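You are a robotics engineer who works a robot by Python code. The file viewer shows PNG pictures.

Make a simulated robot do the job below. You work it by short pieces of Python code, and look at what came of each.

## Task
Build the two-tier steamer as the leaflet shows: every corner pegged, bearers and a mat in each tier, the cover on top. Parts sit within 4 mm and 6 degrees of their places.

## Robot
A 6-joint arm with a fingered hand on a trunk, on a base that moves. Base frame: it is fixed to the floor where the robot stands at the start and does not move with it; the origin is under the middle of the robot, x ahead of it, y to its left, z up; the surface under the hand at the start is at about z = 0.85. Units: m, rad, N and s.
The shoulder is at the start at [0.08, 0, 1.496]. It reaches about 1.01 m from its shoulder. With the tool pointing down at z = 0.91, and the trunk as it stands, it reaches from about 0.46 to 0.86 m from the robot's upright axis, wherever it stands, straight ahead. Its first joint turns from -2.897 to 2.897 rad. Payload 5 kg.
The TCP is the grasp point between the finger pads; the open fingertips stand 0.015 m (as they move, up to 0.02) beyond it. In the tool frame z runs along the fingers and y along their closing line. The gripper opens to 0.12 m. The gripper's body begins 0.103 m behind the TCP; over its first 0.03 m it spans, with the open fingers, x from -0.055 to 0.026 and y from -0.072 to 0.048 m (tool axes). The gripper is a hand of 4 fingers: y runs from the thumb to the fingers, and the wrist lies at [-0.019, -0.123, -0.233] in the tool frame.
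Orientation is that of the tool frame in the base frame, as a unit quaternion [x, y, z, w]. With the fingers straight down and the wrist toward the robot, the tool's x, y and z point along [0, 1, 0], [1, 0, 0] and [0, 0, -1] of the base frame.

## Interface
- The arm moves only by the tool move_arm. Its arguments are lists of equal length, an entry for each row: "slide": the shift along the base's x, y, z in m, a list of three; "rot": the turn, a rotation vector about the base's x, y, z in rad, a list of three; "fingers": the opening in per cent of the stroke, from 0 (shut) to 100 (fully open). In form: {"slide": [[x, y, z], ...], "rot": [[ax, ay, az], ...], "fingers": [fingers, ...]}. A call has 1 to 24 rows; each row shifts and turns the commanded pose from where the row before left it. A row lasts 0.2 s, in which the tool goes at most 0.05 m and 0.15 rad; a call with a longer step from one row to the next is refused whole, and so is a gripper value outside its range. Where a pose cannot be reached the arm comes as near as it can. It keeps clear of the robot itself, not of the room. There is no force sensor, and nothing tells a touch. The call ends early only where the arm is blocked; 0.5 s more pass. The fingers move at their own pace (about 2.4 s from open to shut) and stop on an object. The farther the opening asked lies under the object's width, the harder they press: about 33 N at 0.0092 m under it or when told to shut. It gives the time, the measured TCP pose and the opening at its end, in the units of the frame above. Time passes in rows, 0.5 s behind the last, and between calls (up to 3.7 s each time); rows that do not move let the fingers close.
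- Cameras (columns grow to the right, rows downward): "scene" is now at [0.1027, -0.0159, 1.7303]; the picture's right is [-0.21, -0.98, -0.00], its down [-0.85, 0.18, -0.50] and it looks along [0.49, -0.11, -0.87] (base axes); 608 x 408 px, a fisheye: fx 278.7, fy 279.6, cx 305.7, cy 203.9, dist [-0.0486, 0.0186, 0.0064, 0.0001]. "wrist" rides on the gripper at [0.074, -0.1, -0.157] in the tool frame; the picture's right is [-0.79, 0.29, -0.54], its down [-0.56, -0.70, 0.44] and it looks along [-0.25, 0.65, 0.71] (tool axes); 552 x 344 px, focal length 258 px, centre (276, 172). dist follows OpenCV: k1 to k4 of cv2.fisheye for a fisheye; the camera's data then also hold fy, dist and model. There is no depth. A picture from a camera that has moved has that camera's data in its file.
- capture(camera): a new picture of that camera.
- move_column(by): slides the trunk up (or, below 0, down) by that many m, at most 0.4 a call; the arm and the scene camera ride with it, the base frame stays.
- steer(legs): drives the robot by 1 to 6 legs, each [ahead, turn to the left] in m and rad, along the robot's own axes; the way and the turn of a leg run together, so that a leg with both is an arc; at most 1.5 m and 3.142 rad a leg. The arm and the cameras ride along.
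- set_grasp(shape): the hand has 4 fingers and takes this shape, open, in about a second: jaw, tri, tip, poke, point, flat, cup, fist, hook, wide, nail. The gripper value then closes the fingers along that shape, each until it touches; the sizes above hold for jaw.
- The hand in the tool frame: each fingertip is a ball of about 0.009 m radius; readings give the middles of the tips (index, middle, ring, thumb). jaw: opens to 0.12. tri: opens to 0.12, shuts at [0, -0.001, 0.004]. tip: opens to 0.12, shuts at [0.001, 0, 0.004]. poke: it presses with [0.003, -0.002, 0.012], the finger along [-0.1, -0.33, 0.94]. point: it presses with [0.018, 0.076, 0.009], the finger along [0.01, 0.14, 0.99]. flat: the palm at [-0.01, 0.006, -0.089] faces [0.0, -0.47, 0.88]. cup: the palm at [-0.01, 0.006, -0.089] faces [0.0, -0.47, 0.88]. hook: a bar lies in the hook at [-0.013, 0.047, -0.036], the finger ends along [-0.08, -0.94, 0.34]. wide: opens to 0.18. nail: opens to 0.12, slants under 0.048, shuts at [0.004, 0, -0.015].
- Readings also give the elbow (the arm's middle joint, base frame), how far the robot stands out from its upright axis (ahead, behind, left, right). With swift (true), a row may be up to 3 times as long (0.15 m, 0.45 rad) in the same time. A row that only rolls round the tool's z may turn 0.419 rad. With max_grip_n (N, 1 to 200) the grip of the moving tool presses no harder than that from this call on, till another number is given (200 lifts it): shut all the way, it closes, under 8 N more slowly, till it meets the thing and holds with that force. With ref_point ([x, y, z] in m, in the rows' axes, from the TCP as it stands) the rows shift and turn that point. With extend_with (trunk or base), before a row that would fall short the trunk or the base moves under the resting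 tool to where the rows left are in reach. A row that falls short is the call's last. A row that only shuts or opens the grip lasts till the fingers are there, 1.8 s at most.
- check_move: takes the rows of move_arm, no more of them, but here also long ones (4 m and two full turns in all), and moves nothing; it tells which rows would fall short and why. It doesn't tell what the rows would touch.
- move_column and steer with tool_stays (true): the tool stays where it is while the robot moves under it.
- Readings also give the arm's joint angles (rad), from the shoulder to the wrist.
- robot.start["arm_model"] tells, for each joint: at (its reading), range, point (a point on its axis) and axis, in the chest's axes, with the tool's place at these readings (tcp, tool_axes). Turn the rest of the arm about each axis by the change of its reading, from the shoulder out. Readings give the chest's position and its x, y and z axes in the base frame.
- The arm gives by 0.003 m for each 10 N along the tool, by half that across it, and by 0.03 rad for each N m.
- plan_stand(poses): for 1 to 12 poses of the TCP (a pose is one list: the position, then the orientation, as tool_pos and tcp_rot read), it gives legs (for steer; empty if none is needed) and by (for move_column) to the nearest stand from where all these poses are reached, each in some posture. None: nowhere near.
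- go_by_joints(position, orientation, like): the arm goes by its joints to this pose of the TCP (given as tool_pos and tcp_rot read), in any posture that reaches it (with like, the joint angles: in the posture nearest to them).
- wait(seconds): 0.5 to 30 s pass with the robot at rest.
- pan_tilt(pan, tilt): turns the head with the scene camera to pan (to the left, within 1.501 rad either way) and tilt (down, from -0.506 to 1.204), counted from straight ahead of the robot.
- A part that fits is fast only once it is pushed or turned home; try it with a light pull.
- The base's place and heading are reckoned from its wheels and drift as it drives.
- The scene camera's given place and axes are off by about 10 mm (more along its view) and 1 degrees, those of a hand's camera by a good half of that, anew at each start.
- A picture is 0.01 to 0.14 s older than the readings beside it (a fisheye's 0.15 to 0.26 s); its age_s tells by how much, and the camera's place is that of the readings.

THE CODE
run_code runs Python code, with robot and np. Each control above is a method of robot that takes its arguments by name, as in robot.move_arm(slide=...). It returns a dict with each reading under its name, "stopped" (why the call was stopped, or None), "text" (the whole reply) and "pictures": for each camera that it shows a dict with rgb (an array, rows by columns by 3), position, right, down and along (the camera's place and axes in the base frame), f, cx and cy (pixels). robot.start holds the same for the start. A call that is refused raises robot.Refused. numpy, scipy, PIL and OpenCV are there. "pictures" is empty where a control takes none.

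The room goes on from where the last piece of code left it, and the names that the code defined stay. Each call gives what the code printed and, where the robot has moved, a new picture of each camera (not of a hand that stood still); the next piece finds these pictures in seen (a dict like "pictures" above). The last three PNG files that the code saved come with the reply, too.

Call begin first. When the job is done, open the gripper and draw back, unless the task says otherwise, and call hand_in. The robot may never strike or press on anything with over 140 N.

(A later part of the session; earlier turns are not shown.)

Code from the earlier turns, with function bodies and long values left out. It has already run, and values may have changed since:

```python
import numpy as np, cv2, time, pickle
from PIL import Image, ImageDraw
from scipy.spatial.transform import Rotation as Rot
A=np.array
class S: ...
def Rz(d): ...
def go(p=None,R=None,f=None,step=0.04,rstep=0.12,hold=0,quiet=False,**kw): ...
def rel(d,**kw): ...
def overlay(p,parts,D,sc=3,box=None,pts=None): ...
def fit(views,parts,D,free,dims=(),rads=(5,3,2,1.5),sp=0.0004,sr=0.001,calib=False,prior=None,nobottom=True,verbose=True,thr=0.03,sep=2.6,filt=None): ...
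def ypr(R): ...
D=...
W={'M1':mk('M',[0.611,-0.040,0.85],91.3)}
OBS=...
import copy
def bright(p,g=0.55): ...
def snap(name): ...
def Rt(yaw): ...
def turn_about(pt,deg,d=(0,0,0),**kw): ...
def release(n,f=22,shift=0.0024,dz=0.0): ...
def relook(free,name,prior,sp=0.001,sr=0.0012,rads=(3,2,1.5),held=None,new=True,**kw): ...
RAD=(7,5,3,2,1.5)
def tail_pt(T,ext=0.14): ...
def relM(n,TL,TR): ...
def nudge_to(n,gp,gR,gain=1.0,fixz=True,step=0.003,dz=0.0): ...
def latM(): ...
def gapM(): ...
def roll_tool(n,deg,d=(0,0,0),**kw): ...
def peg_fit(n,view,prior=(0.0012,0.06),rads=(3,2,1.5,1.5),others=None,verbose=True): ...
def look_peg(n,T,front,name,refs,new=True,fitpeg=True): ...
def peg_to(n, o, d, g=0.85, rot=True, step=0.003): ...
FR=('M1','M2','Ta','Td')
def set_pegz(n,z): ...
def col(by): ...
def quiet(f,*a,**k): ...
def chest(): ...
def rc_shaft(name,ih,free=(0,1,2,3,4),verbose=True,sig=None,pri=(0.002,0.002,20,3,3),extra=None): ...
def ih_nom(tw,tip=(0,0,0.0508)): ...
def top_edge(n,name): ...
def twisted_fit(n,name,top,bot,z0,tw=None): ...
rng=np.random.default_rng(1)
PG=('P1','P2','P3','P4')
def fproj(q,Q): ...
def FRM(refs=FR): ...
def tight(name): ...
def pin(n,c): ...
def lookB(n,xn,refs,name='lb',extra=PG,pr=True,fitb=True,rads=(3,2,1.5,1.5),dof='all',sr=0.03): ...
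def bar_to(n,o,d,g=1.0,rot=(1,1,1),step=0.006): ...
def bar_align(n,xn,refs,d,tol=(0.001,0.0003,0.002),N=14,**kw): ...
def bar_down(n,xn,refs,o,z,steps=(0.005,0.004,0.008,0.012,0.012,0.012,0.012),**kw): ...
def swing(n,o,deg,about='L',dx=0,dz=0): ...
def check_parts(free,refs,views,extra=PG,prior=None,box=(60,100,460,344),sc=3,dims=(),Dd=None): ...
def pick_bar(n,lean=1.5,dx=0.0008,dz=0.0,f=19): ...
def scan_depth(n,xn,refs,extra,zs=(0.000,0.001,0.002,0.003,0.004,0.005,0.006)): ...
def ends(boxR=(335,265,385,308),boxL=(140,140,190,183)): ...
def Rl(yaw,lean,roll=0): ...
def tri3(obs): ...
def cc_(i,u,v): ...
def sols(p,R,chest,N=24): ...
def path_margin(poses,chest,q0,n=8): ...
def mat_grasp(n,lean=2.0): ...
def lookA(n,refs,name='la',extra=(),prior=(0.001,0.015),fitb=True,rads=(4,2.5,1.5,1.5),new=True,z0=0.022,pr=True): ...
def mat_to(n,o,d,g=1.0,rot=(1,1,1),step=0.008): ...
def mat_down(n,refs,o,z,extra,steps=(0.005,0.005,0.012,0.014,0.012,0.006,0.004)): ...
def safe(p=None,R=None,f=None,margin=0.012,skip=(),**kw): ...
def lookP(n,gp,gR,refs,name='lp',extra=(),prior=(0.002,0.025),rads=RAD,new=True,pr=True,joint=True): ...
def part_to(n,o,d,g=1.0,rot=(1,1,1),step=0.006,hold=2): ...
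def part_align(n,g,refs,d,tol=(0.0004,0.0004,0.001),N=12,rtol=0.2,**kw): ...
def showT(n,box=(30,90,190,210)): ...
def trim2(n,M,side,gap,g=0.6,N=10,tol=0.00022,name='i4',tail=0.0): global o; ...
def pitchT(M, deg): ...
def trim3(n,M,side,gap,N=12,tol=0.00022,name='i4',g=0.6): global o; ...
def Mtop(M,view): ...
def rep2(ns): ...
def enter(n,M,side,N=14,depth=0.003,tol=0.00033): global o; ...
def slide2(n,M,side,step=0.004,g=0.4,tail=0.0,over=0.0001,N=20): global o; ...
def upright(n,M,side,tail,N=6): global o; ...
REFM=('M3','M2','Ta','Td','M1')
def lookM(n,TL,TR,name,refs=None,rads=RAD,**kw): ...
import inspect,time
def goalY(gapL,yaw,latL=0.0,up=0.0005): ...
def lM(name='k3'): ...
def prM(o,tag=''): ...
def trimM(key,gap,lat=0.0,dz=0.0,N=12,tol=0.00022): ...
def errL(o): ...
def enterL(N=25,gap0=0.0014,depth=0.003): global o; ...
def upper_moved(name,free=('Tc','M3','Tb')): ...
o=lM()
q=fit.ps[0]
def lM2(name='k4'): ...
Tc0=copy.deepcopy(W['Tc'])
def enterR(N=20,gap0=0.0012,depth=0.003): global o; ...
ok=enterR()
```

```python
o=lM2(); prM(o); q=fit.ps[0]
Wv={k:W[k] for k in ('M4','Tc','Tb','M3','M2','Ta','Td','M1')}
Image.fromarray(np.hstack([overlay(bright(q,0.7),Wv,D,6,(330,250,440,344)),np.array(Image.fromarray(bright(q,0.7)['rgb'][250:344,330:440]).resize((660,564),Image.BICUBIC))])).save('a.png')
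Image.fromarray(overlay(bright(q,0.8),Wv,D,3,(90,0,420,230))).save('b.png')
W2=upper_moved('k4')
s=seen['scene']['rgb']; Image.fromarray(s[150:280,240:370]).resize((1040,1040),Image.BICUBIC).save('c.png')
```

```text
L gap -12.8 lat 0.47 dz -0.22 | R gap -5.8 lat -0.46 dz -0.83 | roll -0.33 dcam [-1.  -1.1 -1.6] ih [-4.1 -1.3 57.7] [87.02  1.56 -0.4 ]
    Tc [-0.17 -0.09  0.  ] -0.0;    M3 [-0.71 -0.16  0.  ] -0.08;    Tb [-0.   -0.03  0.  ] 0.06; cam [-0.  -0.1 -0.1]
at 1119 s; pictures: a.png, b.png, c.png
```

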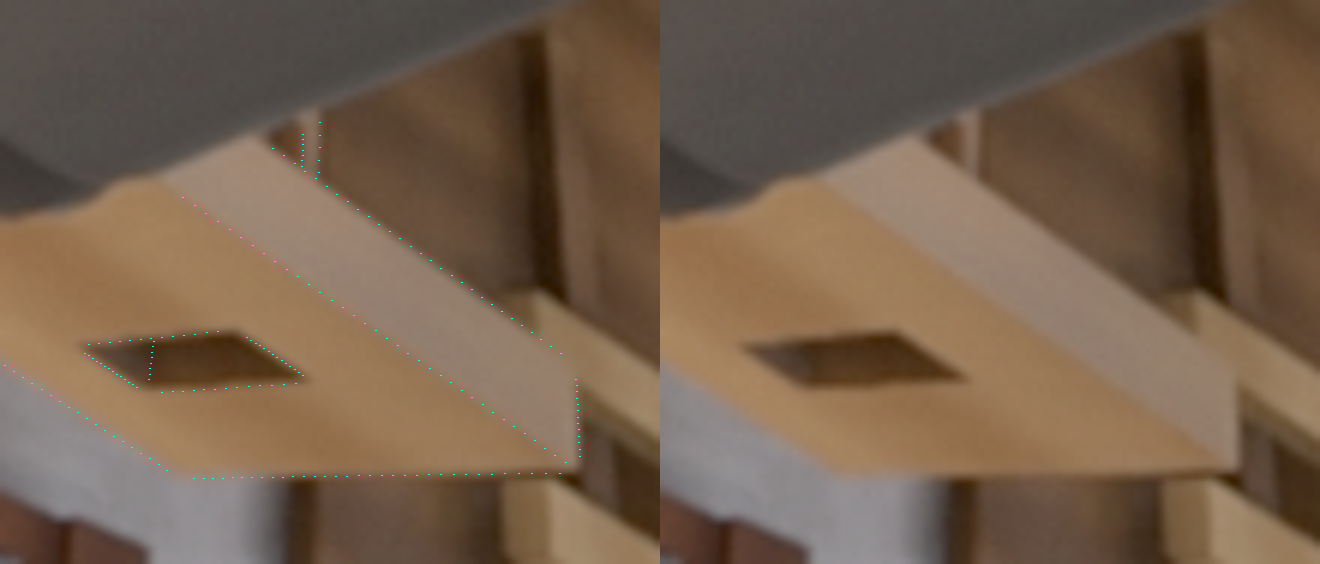

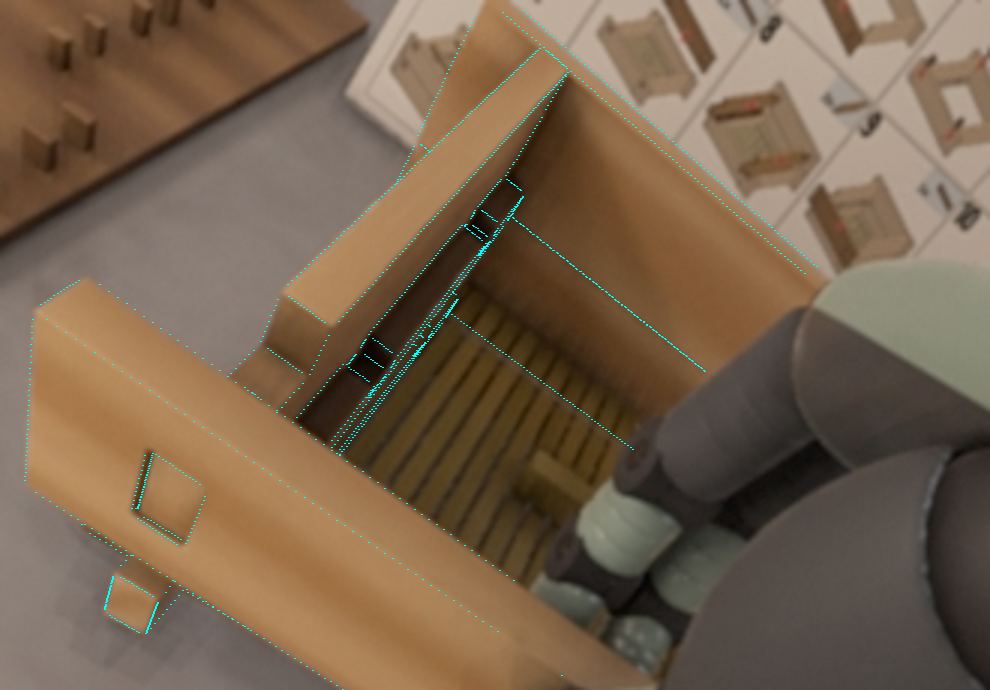

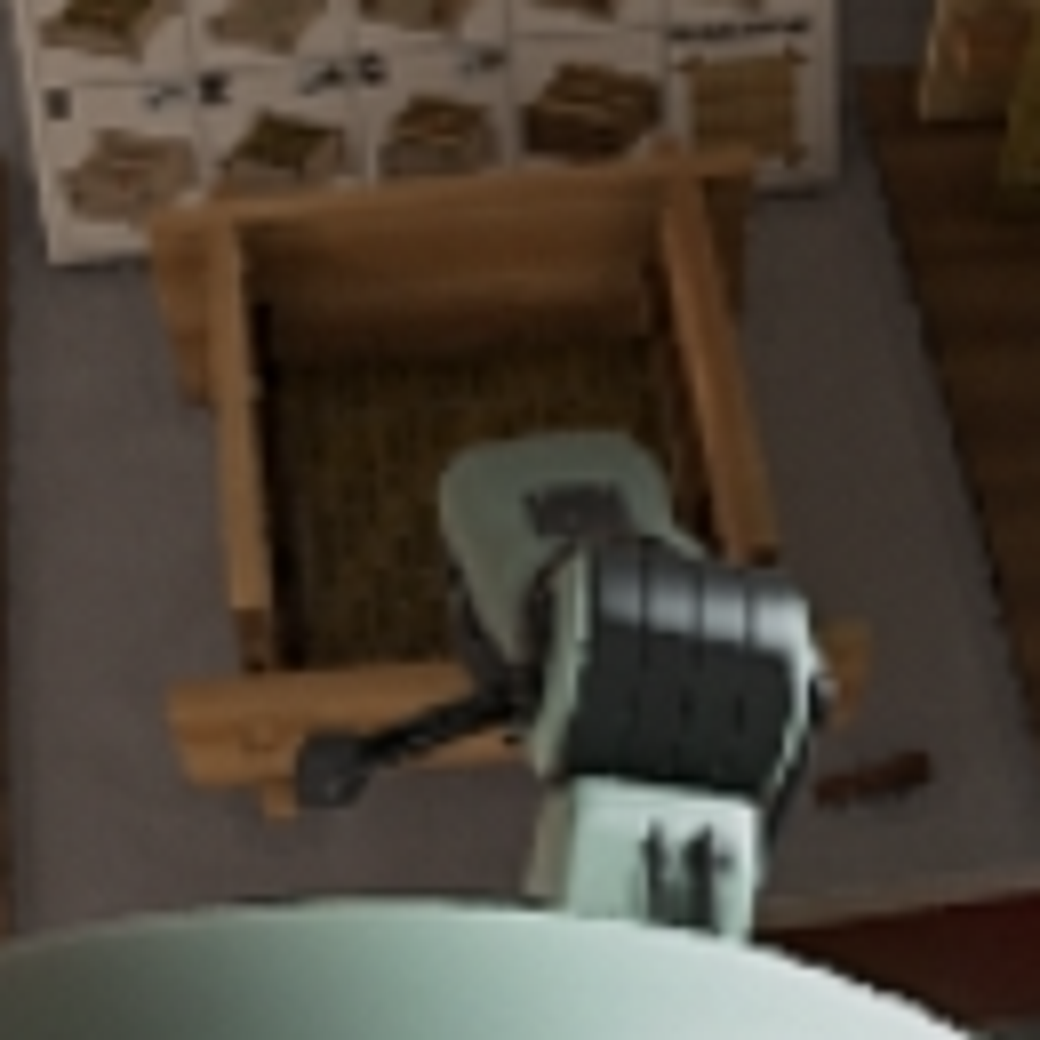

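```python
def sc(): return robot.capture(camera='scene')['pictures']['scene']['rgb']
S.sref=sc()
for i in range(3):
    yw=(o['R'][0]-o['L'][0])/0.21; pt=W['M4']['p']+W['M4']['R']@A([0.105,0,0.035])
    turn_about(pt,np.degrees(yw)*(0.4,0.6,0.9)[i],d=(0,0,0.0001),step=0.0015,rstep=0.005); o=lM2(); prM(o,'sq')
for i in range(3):
    dzm=(o['L'][2]+o['R'][2])/2
    roll_tool('M4',-np.clip(0.4*o['roll'],-0.5,0.5),(-0.4*latM(),-0.0035,-0.3*(dzm-0.0003)),step=0.0015); o=lM2(); prM(o,'push')
W2=upper_moved('k4')
```

```text
sq L gap -12.9 lat 0.09 dz -0.68 | R gap -9.1 lat -0.79 dz -0.79 | roll -0.09 dcam [-1.2 -0.6 -1.6] ih [-4.2 -1.5 57.7] [86.87  1.6  -0.19]
   sq L gap -13.1 lat 0.17 dz -0.66 | R gap -11.3 lat -0.65 dz -0.62 | roll -0.14 dcam [-1.2 -0.7 -1.5] ih [-4.2 -1.4 57.7] [86.92  1.61 -0.3 ]
   sq L gap -13.1 lat 0.04 dz -0.76 | R gap -12.8 lat -0.85 dz -0.62 | roll -0.02 dcam [-1.  -0.5 -1.7] ih [-4.2 -1.6 57.6] [86.84  1.61 -0.14]
   push L gap -16.2 lat 0.57 dz -1.04 | R gap -16.2 lat -0.43 dz -0.69 | roll 0.11 dcam [-1.1 -0.9 -1.7] ih [-4.2 -1.7 57.6] [86.86  1.71 -0.02]
   push L gap -17.4 lat 0.47 dz 0.66 | R gap -20.4 lat -0.20 dz 0.05 | roll 1.13 dcam [-1.7 -1.  -1.3] ih [-3.7 -2.5 57.5] [87.49  1.38  1.1 ]
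   push L gap -21.5 lat 0.20 dz 0.43 | R gap -23.9 lat -0.60 dz 0.49 | roll 0.78 dcam [-0.6 -0.7 -1.7] ih [-3.7 -2.5 57.6] [87.31  1.53  1.16]
    Tc [ 0.1  -0.05  0.  ] 0.01;    M3 [-0.48 -0.66  0.  ] 0.1;    Tb [0.03 0.51 0.  ] 0.19; cam [ 0.1 -0.  -0.1]
at 1125 s; pictures: scene, wrist
```

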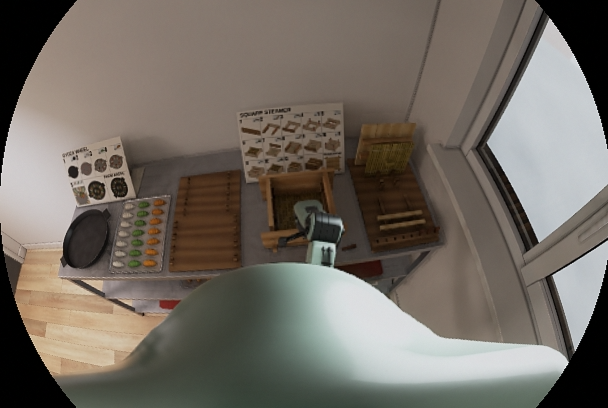

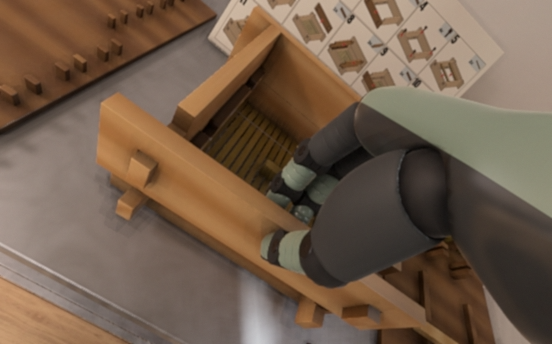

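```python
def pushstep(d,up=0.0002,over=0.0):
    global o
    dd=min(d,gapM()+0.042+over); dzm=(o['L'][2]+o['R'][2])/2
    m=W['M4']; Rm=Rz(ypr(m['R'])[0]); yw=(o['R'][0]-o['L'][0])/0.21; tl=(o['L'][2]-o['R'][2])/0.21
    dR=Rot.from_rotvec(Rm@A([-np.radians(np.clip(0.4*o['roll'],-0.5,0.5)),0.3*tl,0.4*yw])).as_matrix(); c=S.tp+S.tR@A([0,0,0.004])
    go(S.cp+c+dR@(S.tp-c)-S.tp+Rm@A([-0.4*latM(),-dd,-0.3*(dzm-up)]),dR@S.cR,hold=1,quiet=True,step=0.0015)
    o=lM2(); prM(o,'push')
for d in (0.002,0.003,0.003,0.003):
    g=gapM(); pushstep(d)
    if gapM()>g-0.0005: print('stuck?'); break
W2=upper_moved('k4')
```

```text
push L gap -23.7 lat 0.41 dz 0.11 | R gap -24.9 lat -0.30 dz 0.47 | roll 0.53 dcam [-1.4 -1.  -2.1] ih [-3.8 -2.6 57.7] [87.29  1.93  1.35]
   push L gap -26.8 lat 0.24 dz 0.65 | R gap -27.7 lat -0.60 dz 0.19 | roll 0.64 dcam [-1.6 -1.3 -2. ] ih [-3.7 -2.6 57.8] [87.08  1.73  1.36]
   push L gap -30.7 lat 0.23 dz 1.18 | R gap -29.8 lat 0.12 dz 0.30 | roll 0.37 dcam [-1.4 -1.1 -1.9] ih [-3.5 -2.8 57.7] [86.62  1.55  1.47]
   push L gap -33.3 lat -0.51 dz 1.61 | R gap -34.1 lat -0.85 dz -0.18 | roll 0.06 dcam [-1.4 -0.4 -2.2] ih [-3.8 -3.  57.3] [86.99  1.26  1.3 ]
    Tc [0.44 0.16 0.  ] 0.01;    M3 [ 0.48 -0.79  0.  ] -0.14;    Tb [ 0.57 -0.18  0.  ] 0.02; cam [0.2 0.1 0.2]
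at 1128 s; pictures: scene, wrist
```

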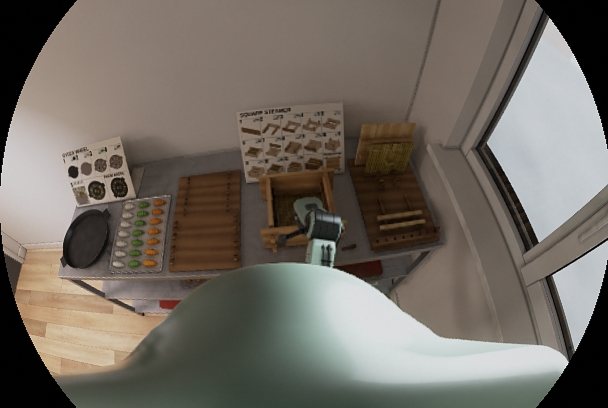

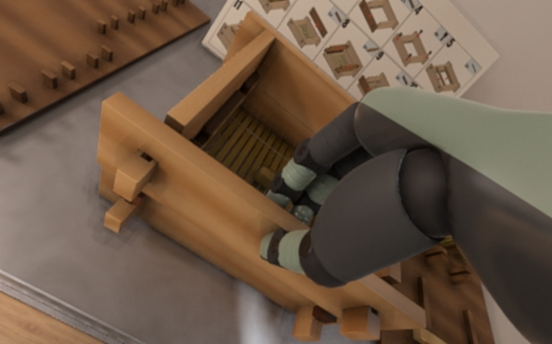

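```python
col(-0.0008); o=lM2(); prM(o)
for d in (0.003,0.003):
    g=gapM(); pushstep(d,up=-0.0002)
    if gapM()>g-0.0005: print('stuck?'); break
W2=upper_moved('k4')
```

```text
L gap -34.3 lat -0.27 dz 0.59 | R gap -34.3 lat -1.03 dz -0.32 | roll -0.12 dcam [-1.2 -0.4 -1.7] ih [-4.2 -2.9 57.2] [86.93  1.57  1.07]
   push L gap -37.4 lat -0.08 dz 0.53 | R gap -36.9 lat -1.17 dz -0.48 | roll -0.17 dcam [-1.4 -1.1 -2.1] ih [-4.1 -2.8 57.2] [86.78  1.54  1.02]
   push L gap -39.8 lat 0.38 dz 0.55 | R gap -38.7 lat -0.01 dz 0.07 | roll 0.17 dcam [-1.3 -0.5 -0.6] ih [-3.7 -2.8 57.7] [86.52  1.7   1.3 ]
    Tc [0.3  0.19 0.  ] -0.01;    M3 [ 0.32 -1.03  0.  ] -0.05;    Tb [0.52 0.48 0.  ] 0.15; cam [0.2 0.1 0. ]
at 1130 s; pictures: scene, wrist
```

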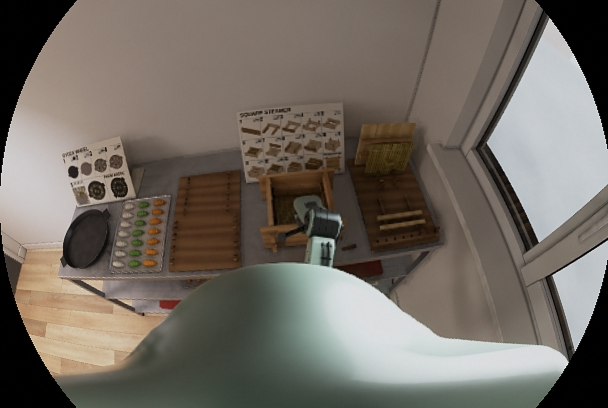

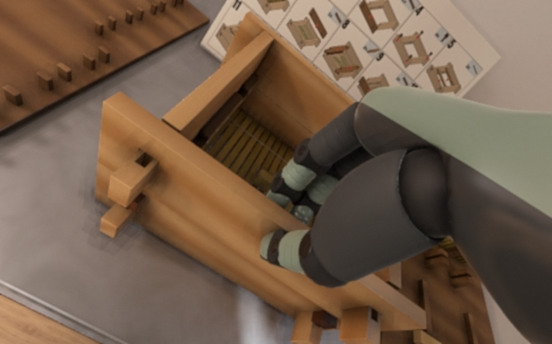

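```python
for k in ('M3','Tb'): W[k]['p']=W2[k]['p'].copy(); W[k]['R']=W2[k]['R'].copy()
for d in (0.002,0.0015):
    pushstep(d,up=-0.0002,over=0.0003); W2=upper_moved('k4')
o=lM2(); q=fit.ps[0]
Wv={k:W[k] for k in ('M4','Tc','Tb','M3','M2','Ta','Td','M1')}
Image.fromarray(overlay(bright(q,0.8),Wv,D,4,(80,0,330,250))).save('a.png'); rep2(('M3','Tb','Tc','M4'))
```

```text
push L gap -42.1 lat 0.05 dz -0.15 | R gap -41.7 lat -0.66 dz -0.65 | roll -0.17 dcam [-0.5 -0.6 -2.7] ih [-4.  -2.7 57.3] [86.86  1.67  0.99]
    Tc [-0.04 -0.01  0.  ] 0.02;    M3 [-0.36 -0.21  0.  ] 0.04;    Tb [ 0.19 -0.09  0.  ] -0.0; cam [-0. -0. -0.]
   push L gap -42.3 lat 0.25 dz -0.32 | R gap -41.7 lat -0.67 dz -0.47 | roll -0.12 dcam [-0.3  0.1 -2. ] ih [-3.5 -2.6 57.4] [86.79  1.23  1.01]
    Tc [-0.02  0.    0.  ] 0.02;    M3 [-0.56 -0.05  0.  ] 0.09;    Tb [ 0.22 -0.02  0.  ] 0.05; cam [ 0. -0.  0.]
   M3 [105.43  -0.37  70.  ] yaw 0.17
   Tb [   0.7  -104.69   70.  ] yaw 0.39
   Tc [  1.15 104.69  70.  ] yaw 0.53
   M4 [-103.91   -1.46   69.66] yaw -0.28
at 1131 s; pictures: scene, wrist, a.png
```

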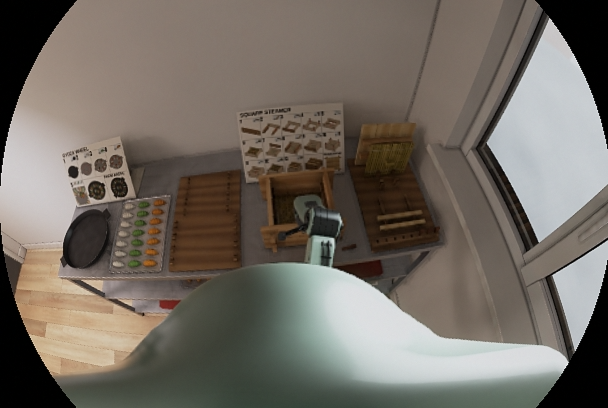

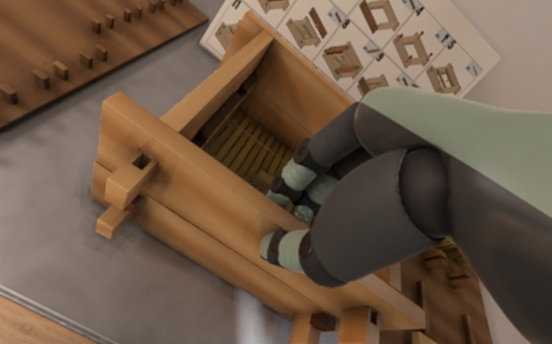

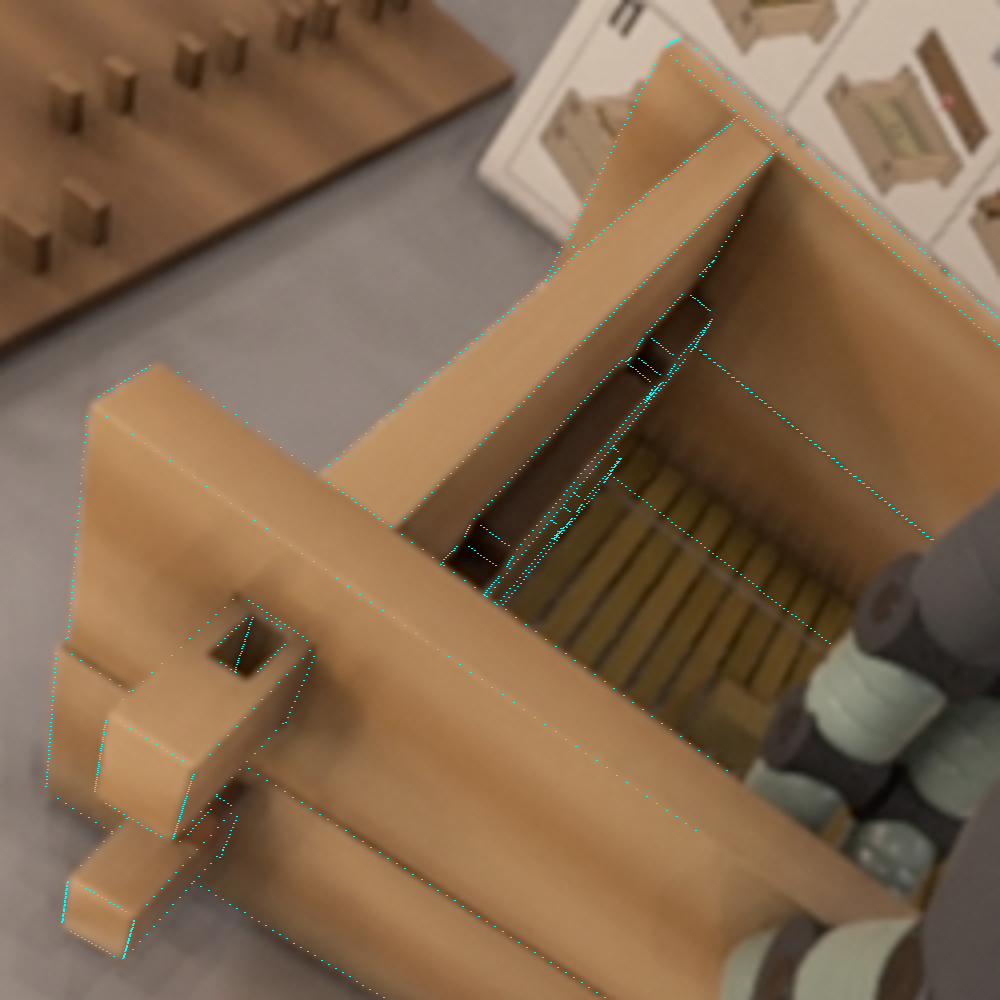

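```python
pt=W['M4']['p']+W['M4']['R']@A([0.105,0,0.035])
turn_about(pt,0.35,d=(0,0.0007,0),step=0.0015,rstep=0.005); o=lM2(); prM(o); W2=upper_moved('k4'); rep2(('M3','Tb','Tc','M4'))
q=fit.ps[0]; Wv={k:W[k] for k in ('M4','Tc','Tb','M3','M2','Ta','Td','M1')}
Image.fromarray(np.hstack([overlay(bright(q,0.7),Wv,D,5,(280,240,440,344)),np.array(Image.fromarray(bright(q,0.7)['rgb'][240:344,280:440]).resize((800,520),Image.BICUBIC))])).save('a.png')
```

```text
L gap -41.9 lat -0.45 dz 0.71 | R gap -43.4 lat -1.43 dz -0.61 | roll -0.13 dcam [-1.1 -0.7 -2.9] ih [-3.7 -2.8 57.2] [86.69  0.96  0.94]
    Tc [ 0.38 -0.03  0.  ] 0.0;    M3 [0.38 0.01 0.  ] 0.03;    Tb [ 0.86 -0.25  0.  ] 0.16; cam [ 0.1 -0.1  0.3]
   M3 [105.43  -0.37  70.  ] yaw 0.17
   Tb [   0.7  -104.69   70.  ] yaw 0.39
   Tc [  1.65 104.69  70.  ] yaw 0.54
   M4 [-103.12   -1.76   70.12] yaw 0.15
at 1132 s; pictures: scene, wrist, a.png
```

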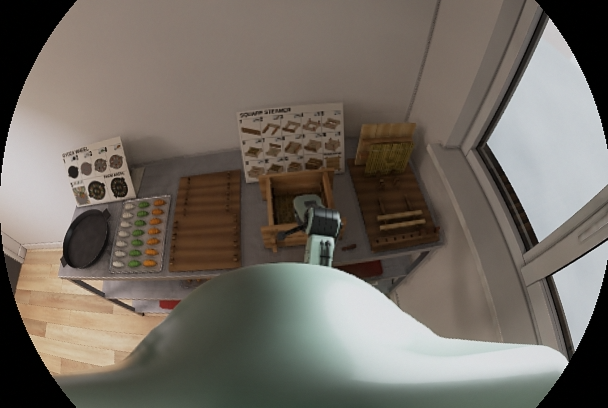

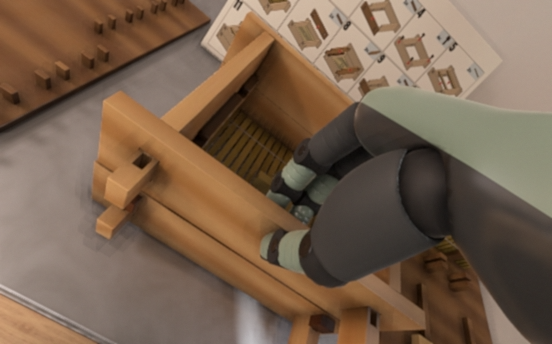

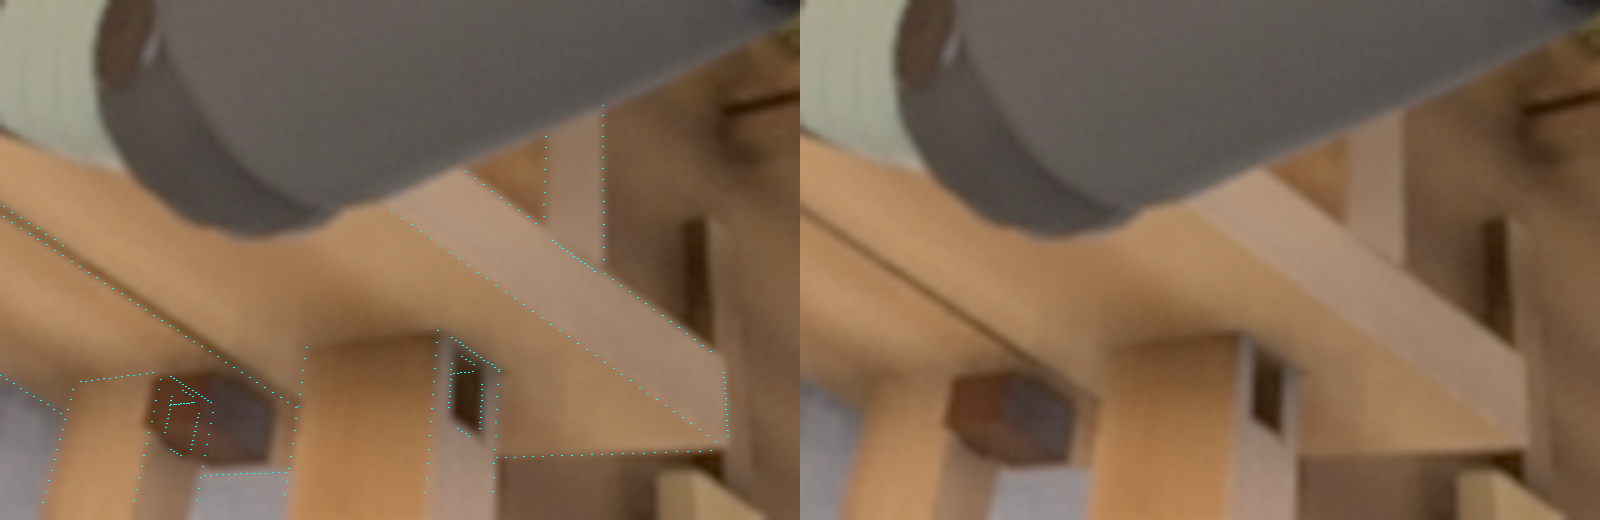

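```python
print(S.ft.ravel()); sh=-((S.ft[0,1]+S.ft[1,1])/2+S.ft[3,1])/2; print(sh)
release('M4',f=24,shift=float(np.clip(sh,0,0.0026)))
col(0.02); rel([0,0,0.03],step=0.01,hold=1,quiet=True)
for k in ('M3','Tb'): W[k]['p']=W2[k]['p'].copy(); W[k]['R']=W2[k]['R'].copy()
W['M4']['p'][2]=0.9207; W['M4']['R']=Rz(ypr(W['M4']['R'])[0])
print({k:np.round(v,3).tolist() if hasattr(v,'shape') else v for k,v in OBS.items()}); print(chest(),S.cp)
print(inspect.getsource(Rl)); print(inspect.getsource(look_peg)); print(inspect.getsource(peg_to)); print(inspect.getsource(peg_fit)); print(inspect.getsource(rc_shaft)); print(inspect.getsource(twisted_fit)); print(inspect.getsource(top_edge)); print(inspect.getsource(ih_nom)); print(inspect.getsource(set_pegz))
```

```text
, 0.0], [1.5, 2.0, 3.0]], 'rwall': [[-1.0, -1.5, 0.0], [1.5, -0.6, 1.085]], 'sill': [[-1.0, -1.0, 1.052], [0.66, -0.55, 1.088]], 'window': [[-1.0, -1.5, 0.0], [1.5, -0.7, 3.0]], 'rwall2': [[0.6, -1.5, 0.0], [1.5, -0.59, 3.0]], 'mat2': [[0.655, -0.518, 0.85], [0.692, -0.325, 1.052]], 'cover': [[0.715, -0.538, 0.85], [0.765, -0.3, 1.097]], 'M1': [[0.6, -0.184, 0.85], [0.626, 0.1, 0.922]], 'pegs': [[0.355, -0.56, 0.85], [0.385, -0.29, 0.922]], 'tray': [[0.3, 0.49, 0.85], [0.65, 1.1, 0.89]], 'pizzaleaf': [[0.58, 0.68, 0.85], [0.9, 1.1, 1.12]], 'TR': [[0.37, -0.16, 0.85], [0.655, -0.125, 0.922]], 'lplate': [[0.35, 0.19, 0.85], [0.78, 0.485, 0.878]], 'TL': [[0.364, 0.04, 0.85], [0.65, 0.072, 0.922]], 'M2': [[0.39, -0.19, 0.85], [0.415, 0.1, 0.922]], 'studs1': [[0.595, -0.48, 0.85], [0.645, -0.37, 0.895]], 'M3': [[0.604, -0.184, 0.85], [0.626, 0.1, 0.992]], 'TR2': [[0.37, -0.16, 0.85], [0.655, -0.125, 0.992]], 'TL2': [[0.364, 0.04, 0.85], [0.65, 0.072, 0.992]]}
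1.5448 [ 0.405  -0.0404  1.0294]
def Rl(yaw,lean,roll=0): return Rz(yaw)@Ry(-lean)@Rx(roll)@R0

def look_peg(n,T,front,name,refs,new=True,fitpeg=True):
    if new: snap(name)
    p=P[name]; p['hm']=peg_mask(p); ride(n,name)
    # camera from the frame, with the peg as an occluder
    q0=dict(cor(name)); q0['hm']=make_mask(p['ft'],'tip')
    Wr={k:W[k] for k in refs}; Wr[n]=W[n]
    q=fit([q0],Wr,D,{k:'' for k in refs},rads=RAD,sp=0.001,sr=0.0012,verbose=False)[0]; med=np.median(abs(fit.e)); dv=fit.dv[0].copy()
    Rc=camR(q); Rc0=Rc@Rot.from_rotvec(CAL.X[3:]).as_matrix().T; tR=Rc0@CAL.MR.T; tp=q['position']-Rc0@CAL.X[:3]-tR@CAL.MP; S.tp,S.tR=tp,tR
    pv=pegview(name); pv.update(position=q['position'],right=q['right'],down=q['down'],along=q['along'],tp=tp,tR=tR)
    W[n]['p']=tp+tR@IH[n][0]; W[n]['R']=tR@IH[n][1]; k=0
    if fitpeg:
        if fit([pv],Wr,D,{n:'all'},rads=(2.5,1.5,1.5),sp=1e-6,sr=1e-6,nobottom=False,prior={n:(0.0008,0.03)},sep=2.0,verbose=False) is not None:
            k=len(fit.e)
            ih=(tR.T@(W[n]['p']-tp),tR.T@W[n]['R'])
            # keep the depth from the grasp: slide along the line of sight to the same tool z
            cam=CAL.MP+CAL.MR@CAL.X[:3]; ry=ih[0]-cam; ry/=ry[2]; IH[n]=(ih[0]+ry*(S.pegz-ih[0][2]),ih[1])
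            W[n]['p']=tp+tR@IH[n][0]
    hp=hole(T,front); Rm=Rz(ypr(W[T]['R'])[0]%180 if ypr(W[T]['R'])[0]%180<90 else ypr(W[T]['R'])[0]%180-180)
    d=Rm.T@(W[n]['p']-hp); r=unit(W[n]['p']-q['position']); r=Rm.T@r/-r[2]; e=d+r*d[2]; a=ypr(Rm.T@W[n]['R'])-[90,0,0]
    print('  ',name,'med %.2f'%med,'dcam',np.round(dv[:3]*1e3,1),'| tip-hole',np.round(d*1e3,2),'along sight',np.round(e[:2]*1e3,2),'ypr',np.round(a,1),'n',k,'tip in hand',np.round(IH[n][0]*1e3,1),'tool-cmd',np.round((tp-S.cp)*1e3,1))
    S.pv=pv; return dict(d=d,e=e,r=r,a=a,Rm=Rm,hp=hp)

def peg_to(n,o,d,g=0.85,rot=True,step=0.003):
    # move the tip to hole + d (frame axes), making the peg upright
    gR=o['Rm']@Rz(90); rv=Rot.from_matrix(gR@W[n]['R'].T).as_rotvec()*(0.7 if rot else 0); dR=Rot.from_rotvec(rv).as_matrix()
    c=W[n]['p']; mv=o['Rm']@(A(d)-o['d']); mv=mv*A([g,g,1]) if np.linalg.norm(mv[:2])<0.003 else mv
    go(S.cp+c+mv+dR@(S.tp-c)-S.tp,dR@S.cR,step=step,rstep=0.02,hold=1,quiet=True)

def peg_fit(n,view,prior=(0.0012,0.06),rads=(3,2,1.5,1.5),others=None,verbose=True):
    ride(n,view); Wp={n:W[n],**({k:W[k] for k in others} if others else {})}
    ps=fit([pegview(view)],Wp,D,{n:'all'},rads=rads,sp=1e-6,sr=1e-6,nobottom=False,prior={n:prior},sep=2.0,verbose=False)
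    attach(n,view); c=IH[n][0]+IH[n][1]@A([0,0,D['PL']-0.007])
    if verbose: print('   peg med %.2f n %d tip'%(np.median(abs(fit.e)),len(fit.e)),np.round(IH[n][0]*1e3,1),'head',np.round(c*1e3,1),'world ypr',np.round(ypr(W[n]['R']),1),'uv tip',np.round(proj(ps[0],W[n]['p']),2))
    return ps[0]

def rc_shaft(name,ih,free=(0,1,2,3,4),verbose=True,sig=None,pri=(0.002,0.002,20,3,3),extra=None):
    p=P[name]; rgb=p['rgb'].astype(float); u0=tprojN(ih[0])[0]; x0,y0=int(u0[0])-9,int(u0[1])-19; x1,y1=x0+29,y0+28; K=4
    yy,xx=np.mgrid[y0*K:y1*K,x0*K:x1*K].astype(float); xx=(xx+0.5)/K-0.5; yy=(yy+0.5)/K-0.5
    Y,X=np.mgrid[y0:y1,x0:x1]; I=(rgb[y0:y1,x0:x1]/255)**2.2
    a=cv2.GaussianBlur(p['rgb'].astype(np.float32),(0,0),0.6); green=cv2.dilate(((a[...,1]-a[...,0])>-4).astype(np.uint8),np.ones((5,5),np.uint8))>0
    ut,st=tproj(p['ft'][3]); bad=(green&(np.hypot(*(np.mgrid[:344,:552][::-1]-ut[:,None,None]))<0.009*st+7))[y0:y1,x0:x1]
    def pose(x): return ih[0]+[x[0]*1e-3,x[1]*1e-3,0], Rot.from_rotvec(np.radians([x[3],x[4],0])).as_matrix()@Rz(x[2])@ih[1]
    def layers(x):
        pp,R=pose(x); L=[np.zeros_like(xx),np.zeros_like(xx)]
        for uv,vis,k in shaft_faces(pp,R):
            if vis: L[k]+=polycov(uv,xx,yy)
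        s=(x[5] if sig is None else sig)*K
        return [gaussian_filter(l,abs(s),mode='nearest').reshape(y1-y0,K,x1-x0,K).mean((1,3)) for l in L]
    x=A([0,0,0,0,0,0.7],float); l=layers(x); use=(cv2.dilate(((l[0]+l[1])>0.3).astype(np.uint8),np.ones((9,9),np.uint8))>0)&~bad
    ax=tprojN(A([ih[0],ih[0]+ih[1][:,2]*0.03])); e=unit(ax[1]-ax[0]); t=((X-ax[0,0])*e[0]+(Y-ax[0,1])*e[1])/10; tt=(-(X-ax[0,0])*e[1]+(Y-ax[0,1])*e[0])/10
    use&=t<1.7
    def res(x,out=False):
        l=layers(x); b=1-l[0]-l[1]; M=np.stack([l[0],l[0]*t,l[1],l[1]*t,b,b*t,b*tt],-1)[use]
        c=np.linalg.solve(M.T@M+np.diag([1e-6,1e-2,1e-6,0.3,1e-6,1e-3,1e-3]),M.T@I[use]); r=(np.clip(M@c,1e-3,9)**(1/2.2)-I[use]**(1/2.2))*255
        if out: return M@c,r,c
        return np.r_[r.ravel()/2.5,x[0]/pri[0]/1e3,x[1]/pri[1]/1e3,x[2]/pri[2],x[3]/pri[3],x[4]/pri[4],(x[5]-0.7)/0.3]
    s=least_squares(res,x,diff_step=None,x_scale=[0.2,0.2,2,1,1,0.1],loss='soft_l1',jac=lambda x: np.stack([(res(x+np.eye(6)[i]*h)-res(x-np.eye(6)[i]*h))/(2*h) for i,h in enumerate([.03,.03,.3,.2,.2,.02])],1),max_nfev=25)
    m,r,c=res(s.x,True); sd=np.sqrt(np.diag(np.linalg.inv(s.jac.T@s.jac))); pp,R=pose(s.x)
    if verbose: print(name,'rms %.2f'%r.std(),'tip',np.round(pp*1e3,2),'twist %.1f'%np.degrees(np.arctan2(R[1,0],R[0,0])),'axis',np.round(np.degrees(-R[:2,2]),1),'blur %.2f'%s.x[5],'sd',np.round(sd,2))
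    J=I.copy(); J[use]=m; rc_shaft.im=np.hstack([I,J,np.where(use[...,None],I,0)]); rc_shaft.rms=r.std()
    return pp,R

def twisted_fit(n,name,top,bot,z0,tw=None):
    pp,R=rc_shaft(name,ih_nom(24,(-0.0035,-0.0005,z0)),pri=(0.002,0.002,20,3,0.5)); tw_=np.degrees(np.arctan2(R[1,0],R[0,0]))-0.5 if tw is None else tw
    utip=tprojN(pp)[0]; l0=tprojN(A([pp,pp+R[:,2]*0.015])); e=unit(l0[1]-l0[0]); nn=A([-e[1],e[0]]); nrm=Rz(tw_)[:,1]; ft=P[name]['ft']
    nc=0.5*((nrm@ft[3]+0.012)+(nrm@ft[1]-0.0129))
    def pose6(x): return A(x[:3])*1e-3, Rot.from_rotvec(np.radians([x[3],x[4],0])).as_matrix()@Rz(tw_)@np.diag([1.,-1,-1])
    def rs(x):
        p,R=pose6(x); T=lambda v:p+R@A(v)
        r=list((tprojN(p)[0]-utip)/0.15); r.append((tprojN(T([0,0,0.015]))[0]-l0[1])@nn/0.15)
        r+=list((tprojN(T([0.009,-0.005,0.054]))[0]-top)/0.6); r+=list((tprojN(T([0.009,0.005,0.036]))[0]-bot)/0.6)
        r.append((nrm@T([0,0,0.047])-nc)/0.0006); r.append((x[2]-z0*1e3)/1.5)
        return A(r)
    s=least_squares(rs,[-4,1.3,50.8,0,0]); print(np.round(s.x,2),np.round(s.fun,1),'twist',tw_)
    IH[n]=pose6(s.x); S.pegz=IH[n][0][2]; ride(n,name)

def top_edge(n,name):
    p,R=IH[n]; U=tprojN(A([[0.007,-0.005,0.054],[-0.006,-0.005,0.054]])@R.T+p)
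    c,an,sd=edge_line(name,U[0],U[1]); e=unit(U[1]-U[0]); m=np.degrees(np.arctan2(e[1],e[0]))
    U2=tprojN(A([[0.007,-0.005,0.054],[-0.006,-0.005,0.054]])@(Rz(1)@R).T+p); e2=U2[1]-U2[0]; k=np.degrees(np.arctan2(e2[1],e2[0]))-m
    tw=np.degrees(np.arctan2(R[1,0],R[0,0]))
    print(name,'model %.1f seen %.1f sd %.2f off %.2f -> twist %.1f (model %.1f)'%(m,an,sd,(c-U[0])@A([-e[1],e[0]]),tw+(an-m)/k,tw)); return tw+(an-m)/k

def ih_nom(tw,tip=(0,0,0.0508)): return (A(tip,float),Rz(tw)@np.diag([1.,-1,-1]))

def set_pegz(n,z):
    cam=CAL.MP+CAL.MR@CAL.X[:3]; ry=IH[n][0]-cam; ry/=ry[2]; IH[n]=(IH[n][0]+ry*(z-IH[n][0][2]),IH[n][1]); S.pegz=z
at 1135 s; pictures: scene, wrist
```

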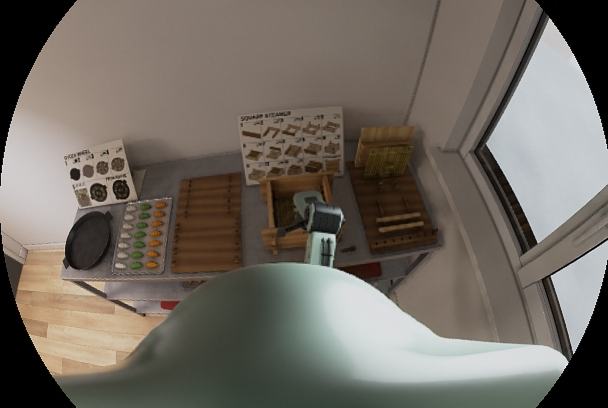

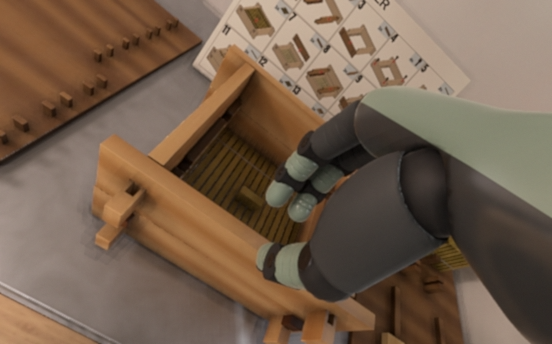

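```python
OBS['M4']=A([[0.393,-0.19,0.85],[0.418,0.1,0.992]])
R_=Rt(1.5)
views=[([0.40,-0.12,1.04],R_),([0.40,0.03,1.04],R_),([0.52,-0.06,1.05],R_),([0.63,-0.15,1.04],R_),([0.63,0.03,1.04],R_),([0.63,-0.21,1.04],R_),([0.41,-0.20,1.04],R_)]
UP=('M3','M4','Tb','Tc')
ps=check_parts({k:[0,1,5] for k in UP},FR,views,prior={k:(0.003,0.02) for k in UP},box=(0,0,552,344),sc=2)
print(np.median(abs(fit.e))); rep2(UP); print(np.round(fit.dv[:,:3]*1e3,1))
Wb={k:W[k] for k in FR+UP+PG}
Image.fromarray(np.vstack([np.hstack([overlay(bright(p,0.7),Wb,D,2,(60,60,460,344)) for p in ps[i:i+2]]) for i in (3,5)])).save('b.png')
```

```text
(aim offset [-0.3 -6.9  0.1] mm, no stop)
   (aim offset [ 0.4 -6.  -0.2] mm, no stop)
   (aim offset [ 2.5 -7.3 -0.4] mm, no stop)
fit: n 4092 med|e| 0.24 px inl 0.79
   M1 p [614.9 -40.8 850.7] ypr [91.59  0.    0.  ] sd [0. 0. 0.] [0. 0. 0.] n 203
   M2 p [405.4 -46.8 850.7] ypr [91.48  0.    0.  ] sd [0. 0. 0.] [0. 0. 0.] n 147
   Ta p [ 512.8 -148.8  850.7] ypr [1.57 0.   0.  ] sd [0. 0. 0.] [0. 0. 0.] n 245
   Td p [507.3  61.4 850.7] ypr [-178.49    0.      0.  ] sd [0. 0. 0.] [0. 0. 0.] n 270
   M3 p [618.  -40.2 920.7] ypr [91.46  0.    0.  ] sd [0.1 0.1 0. ] [0.   0.   0.07] n 1005
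   M4 p [405.4 -47.5 920.7] ypr [91.2  0.   0. ] sd [0.1 0.2 0. ] [0.   0.   0.07] n 389
   Tb p [ 514.1 -148.8  920.7] ypr [2.01 0.   0.  ] sd [0.1 0.1 0. ] [0.   0.   0.05] n 804
   Tc p [508.8  61.3 920.7] ypr [-177.91    0.      0.  ] sd [0.1 0.1 0. ] [0.   0.   0.04] n 1029
0.24300618382359673
   M3 [108.02   0.6   70.  ] yaw -0.08
   M4 [-104.7    -1.02   70.  ] yaw -0.34
   Tb [   1.26 -105.21   70.  ] yaw 0.47
   Tc [  1.61 104.95  70.  ] yaw 0.56
[[-1.2 -1.1 -1.1]
 [-1.  -0.7 -1.1]
 [-1.1 -0.2 -0.7]
 [-1.5  0.2 -1.2]
 [-0.9 -0.9 -1.5]
 [-0.7 -0.1 -1.1]
 [-1.1 -0.5 -0.4]]
at 1146 s; pictures: scene, wrist, a.png, b.png
```

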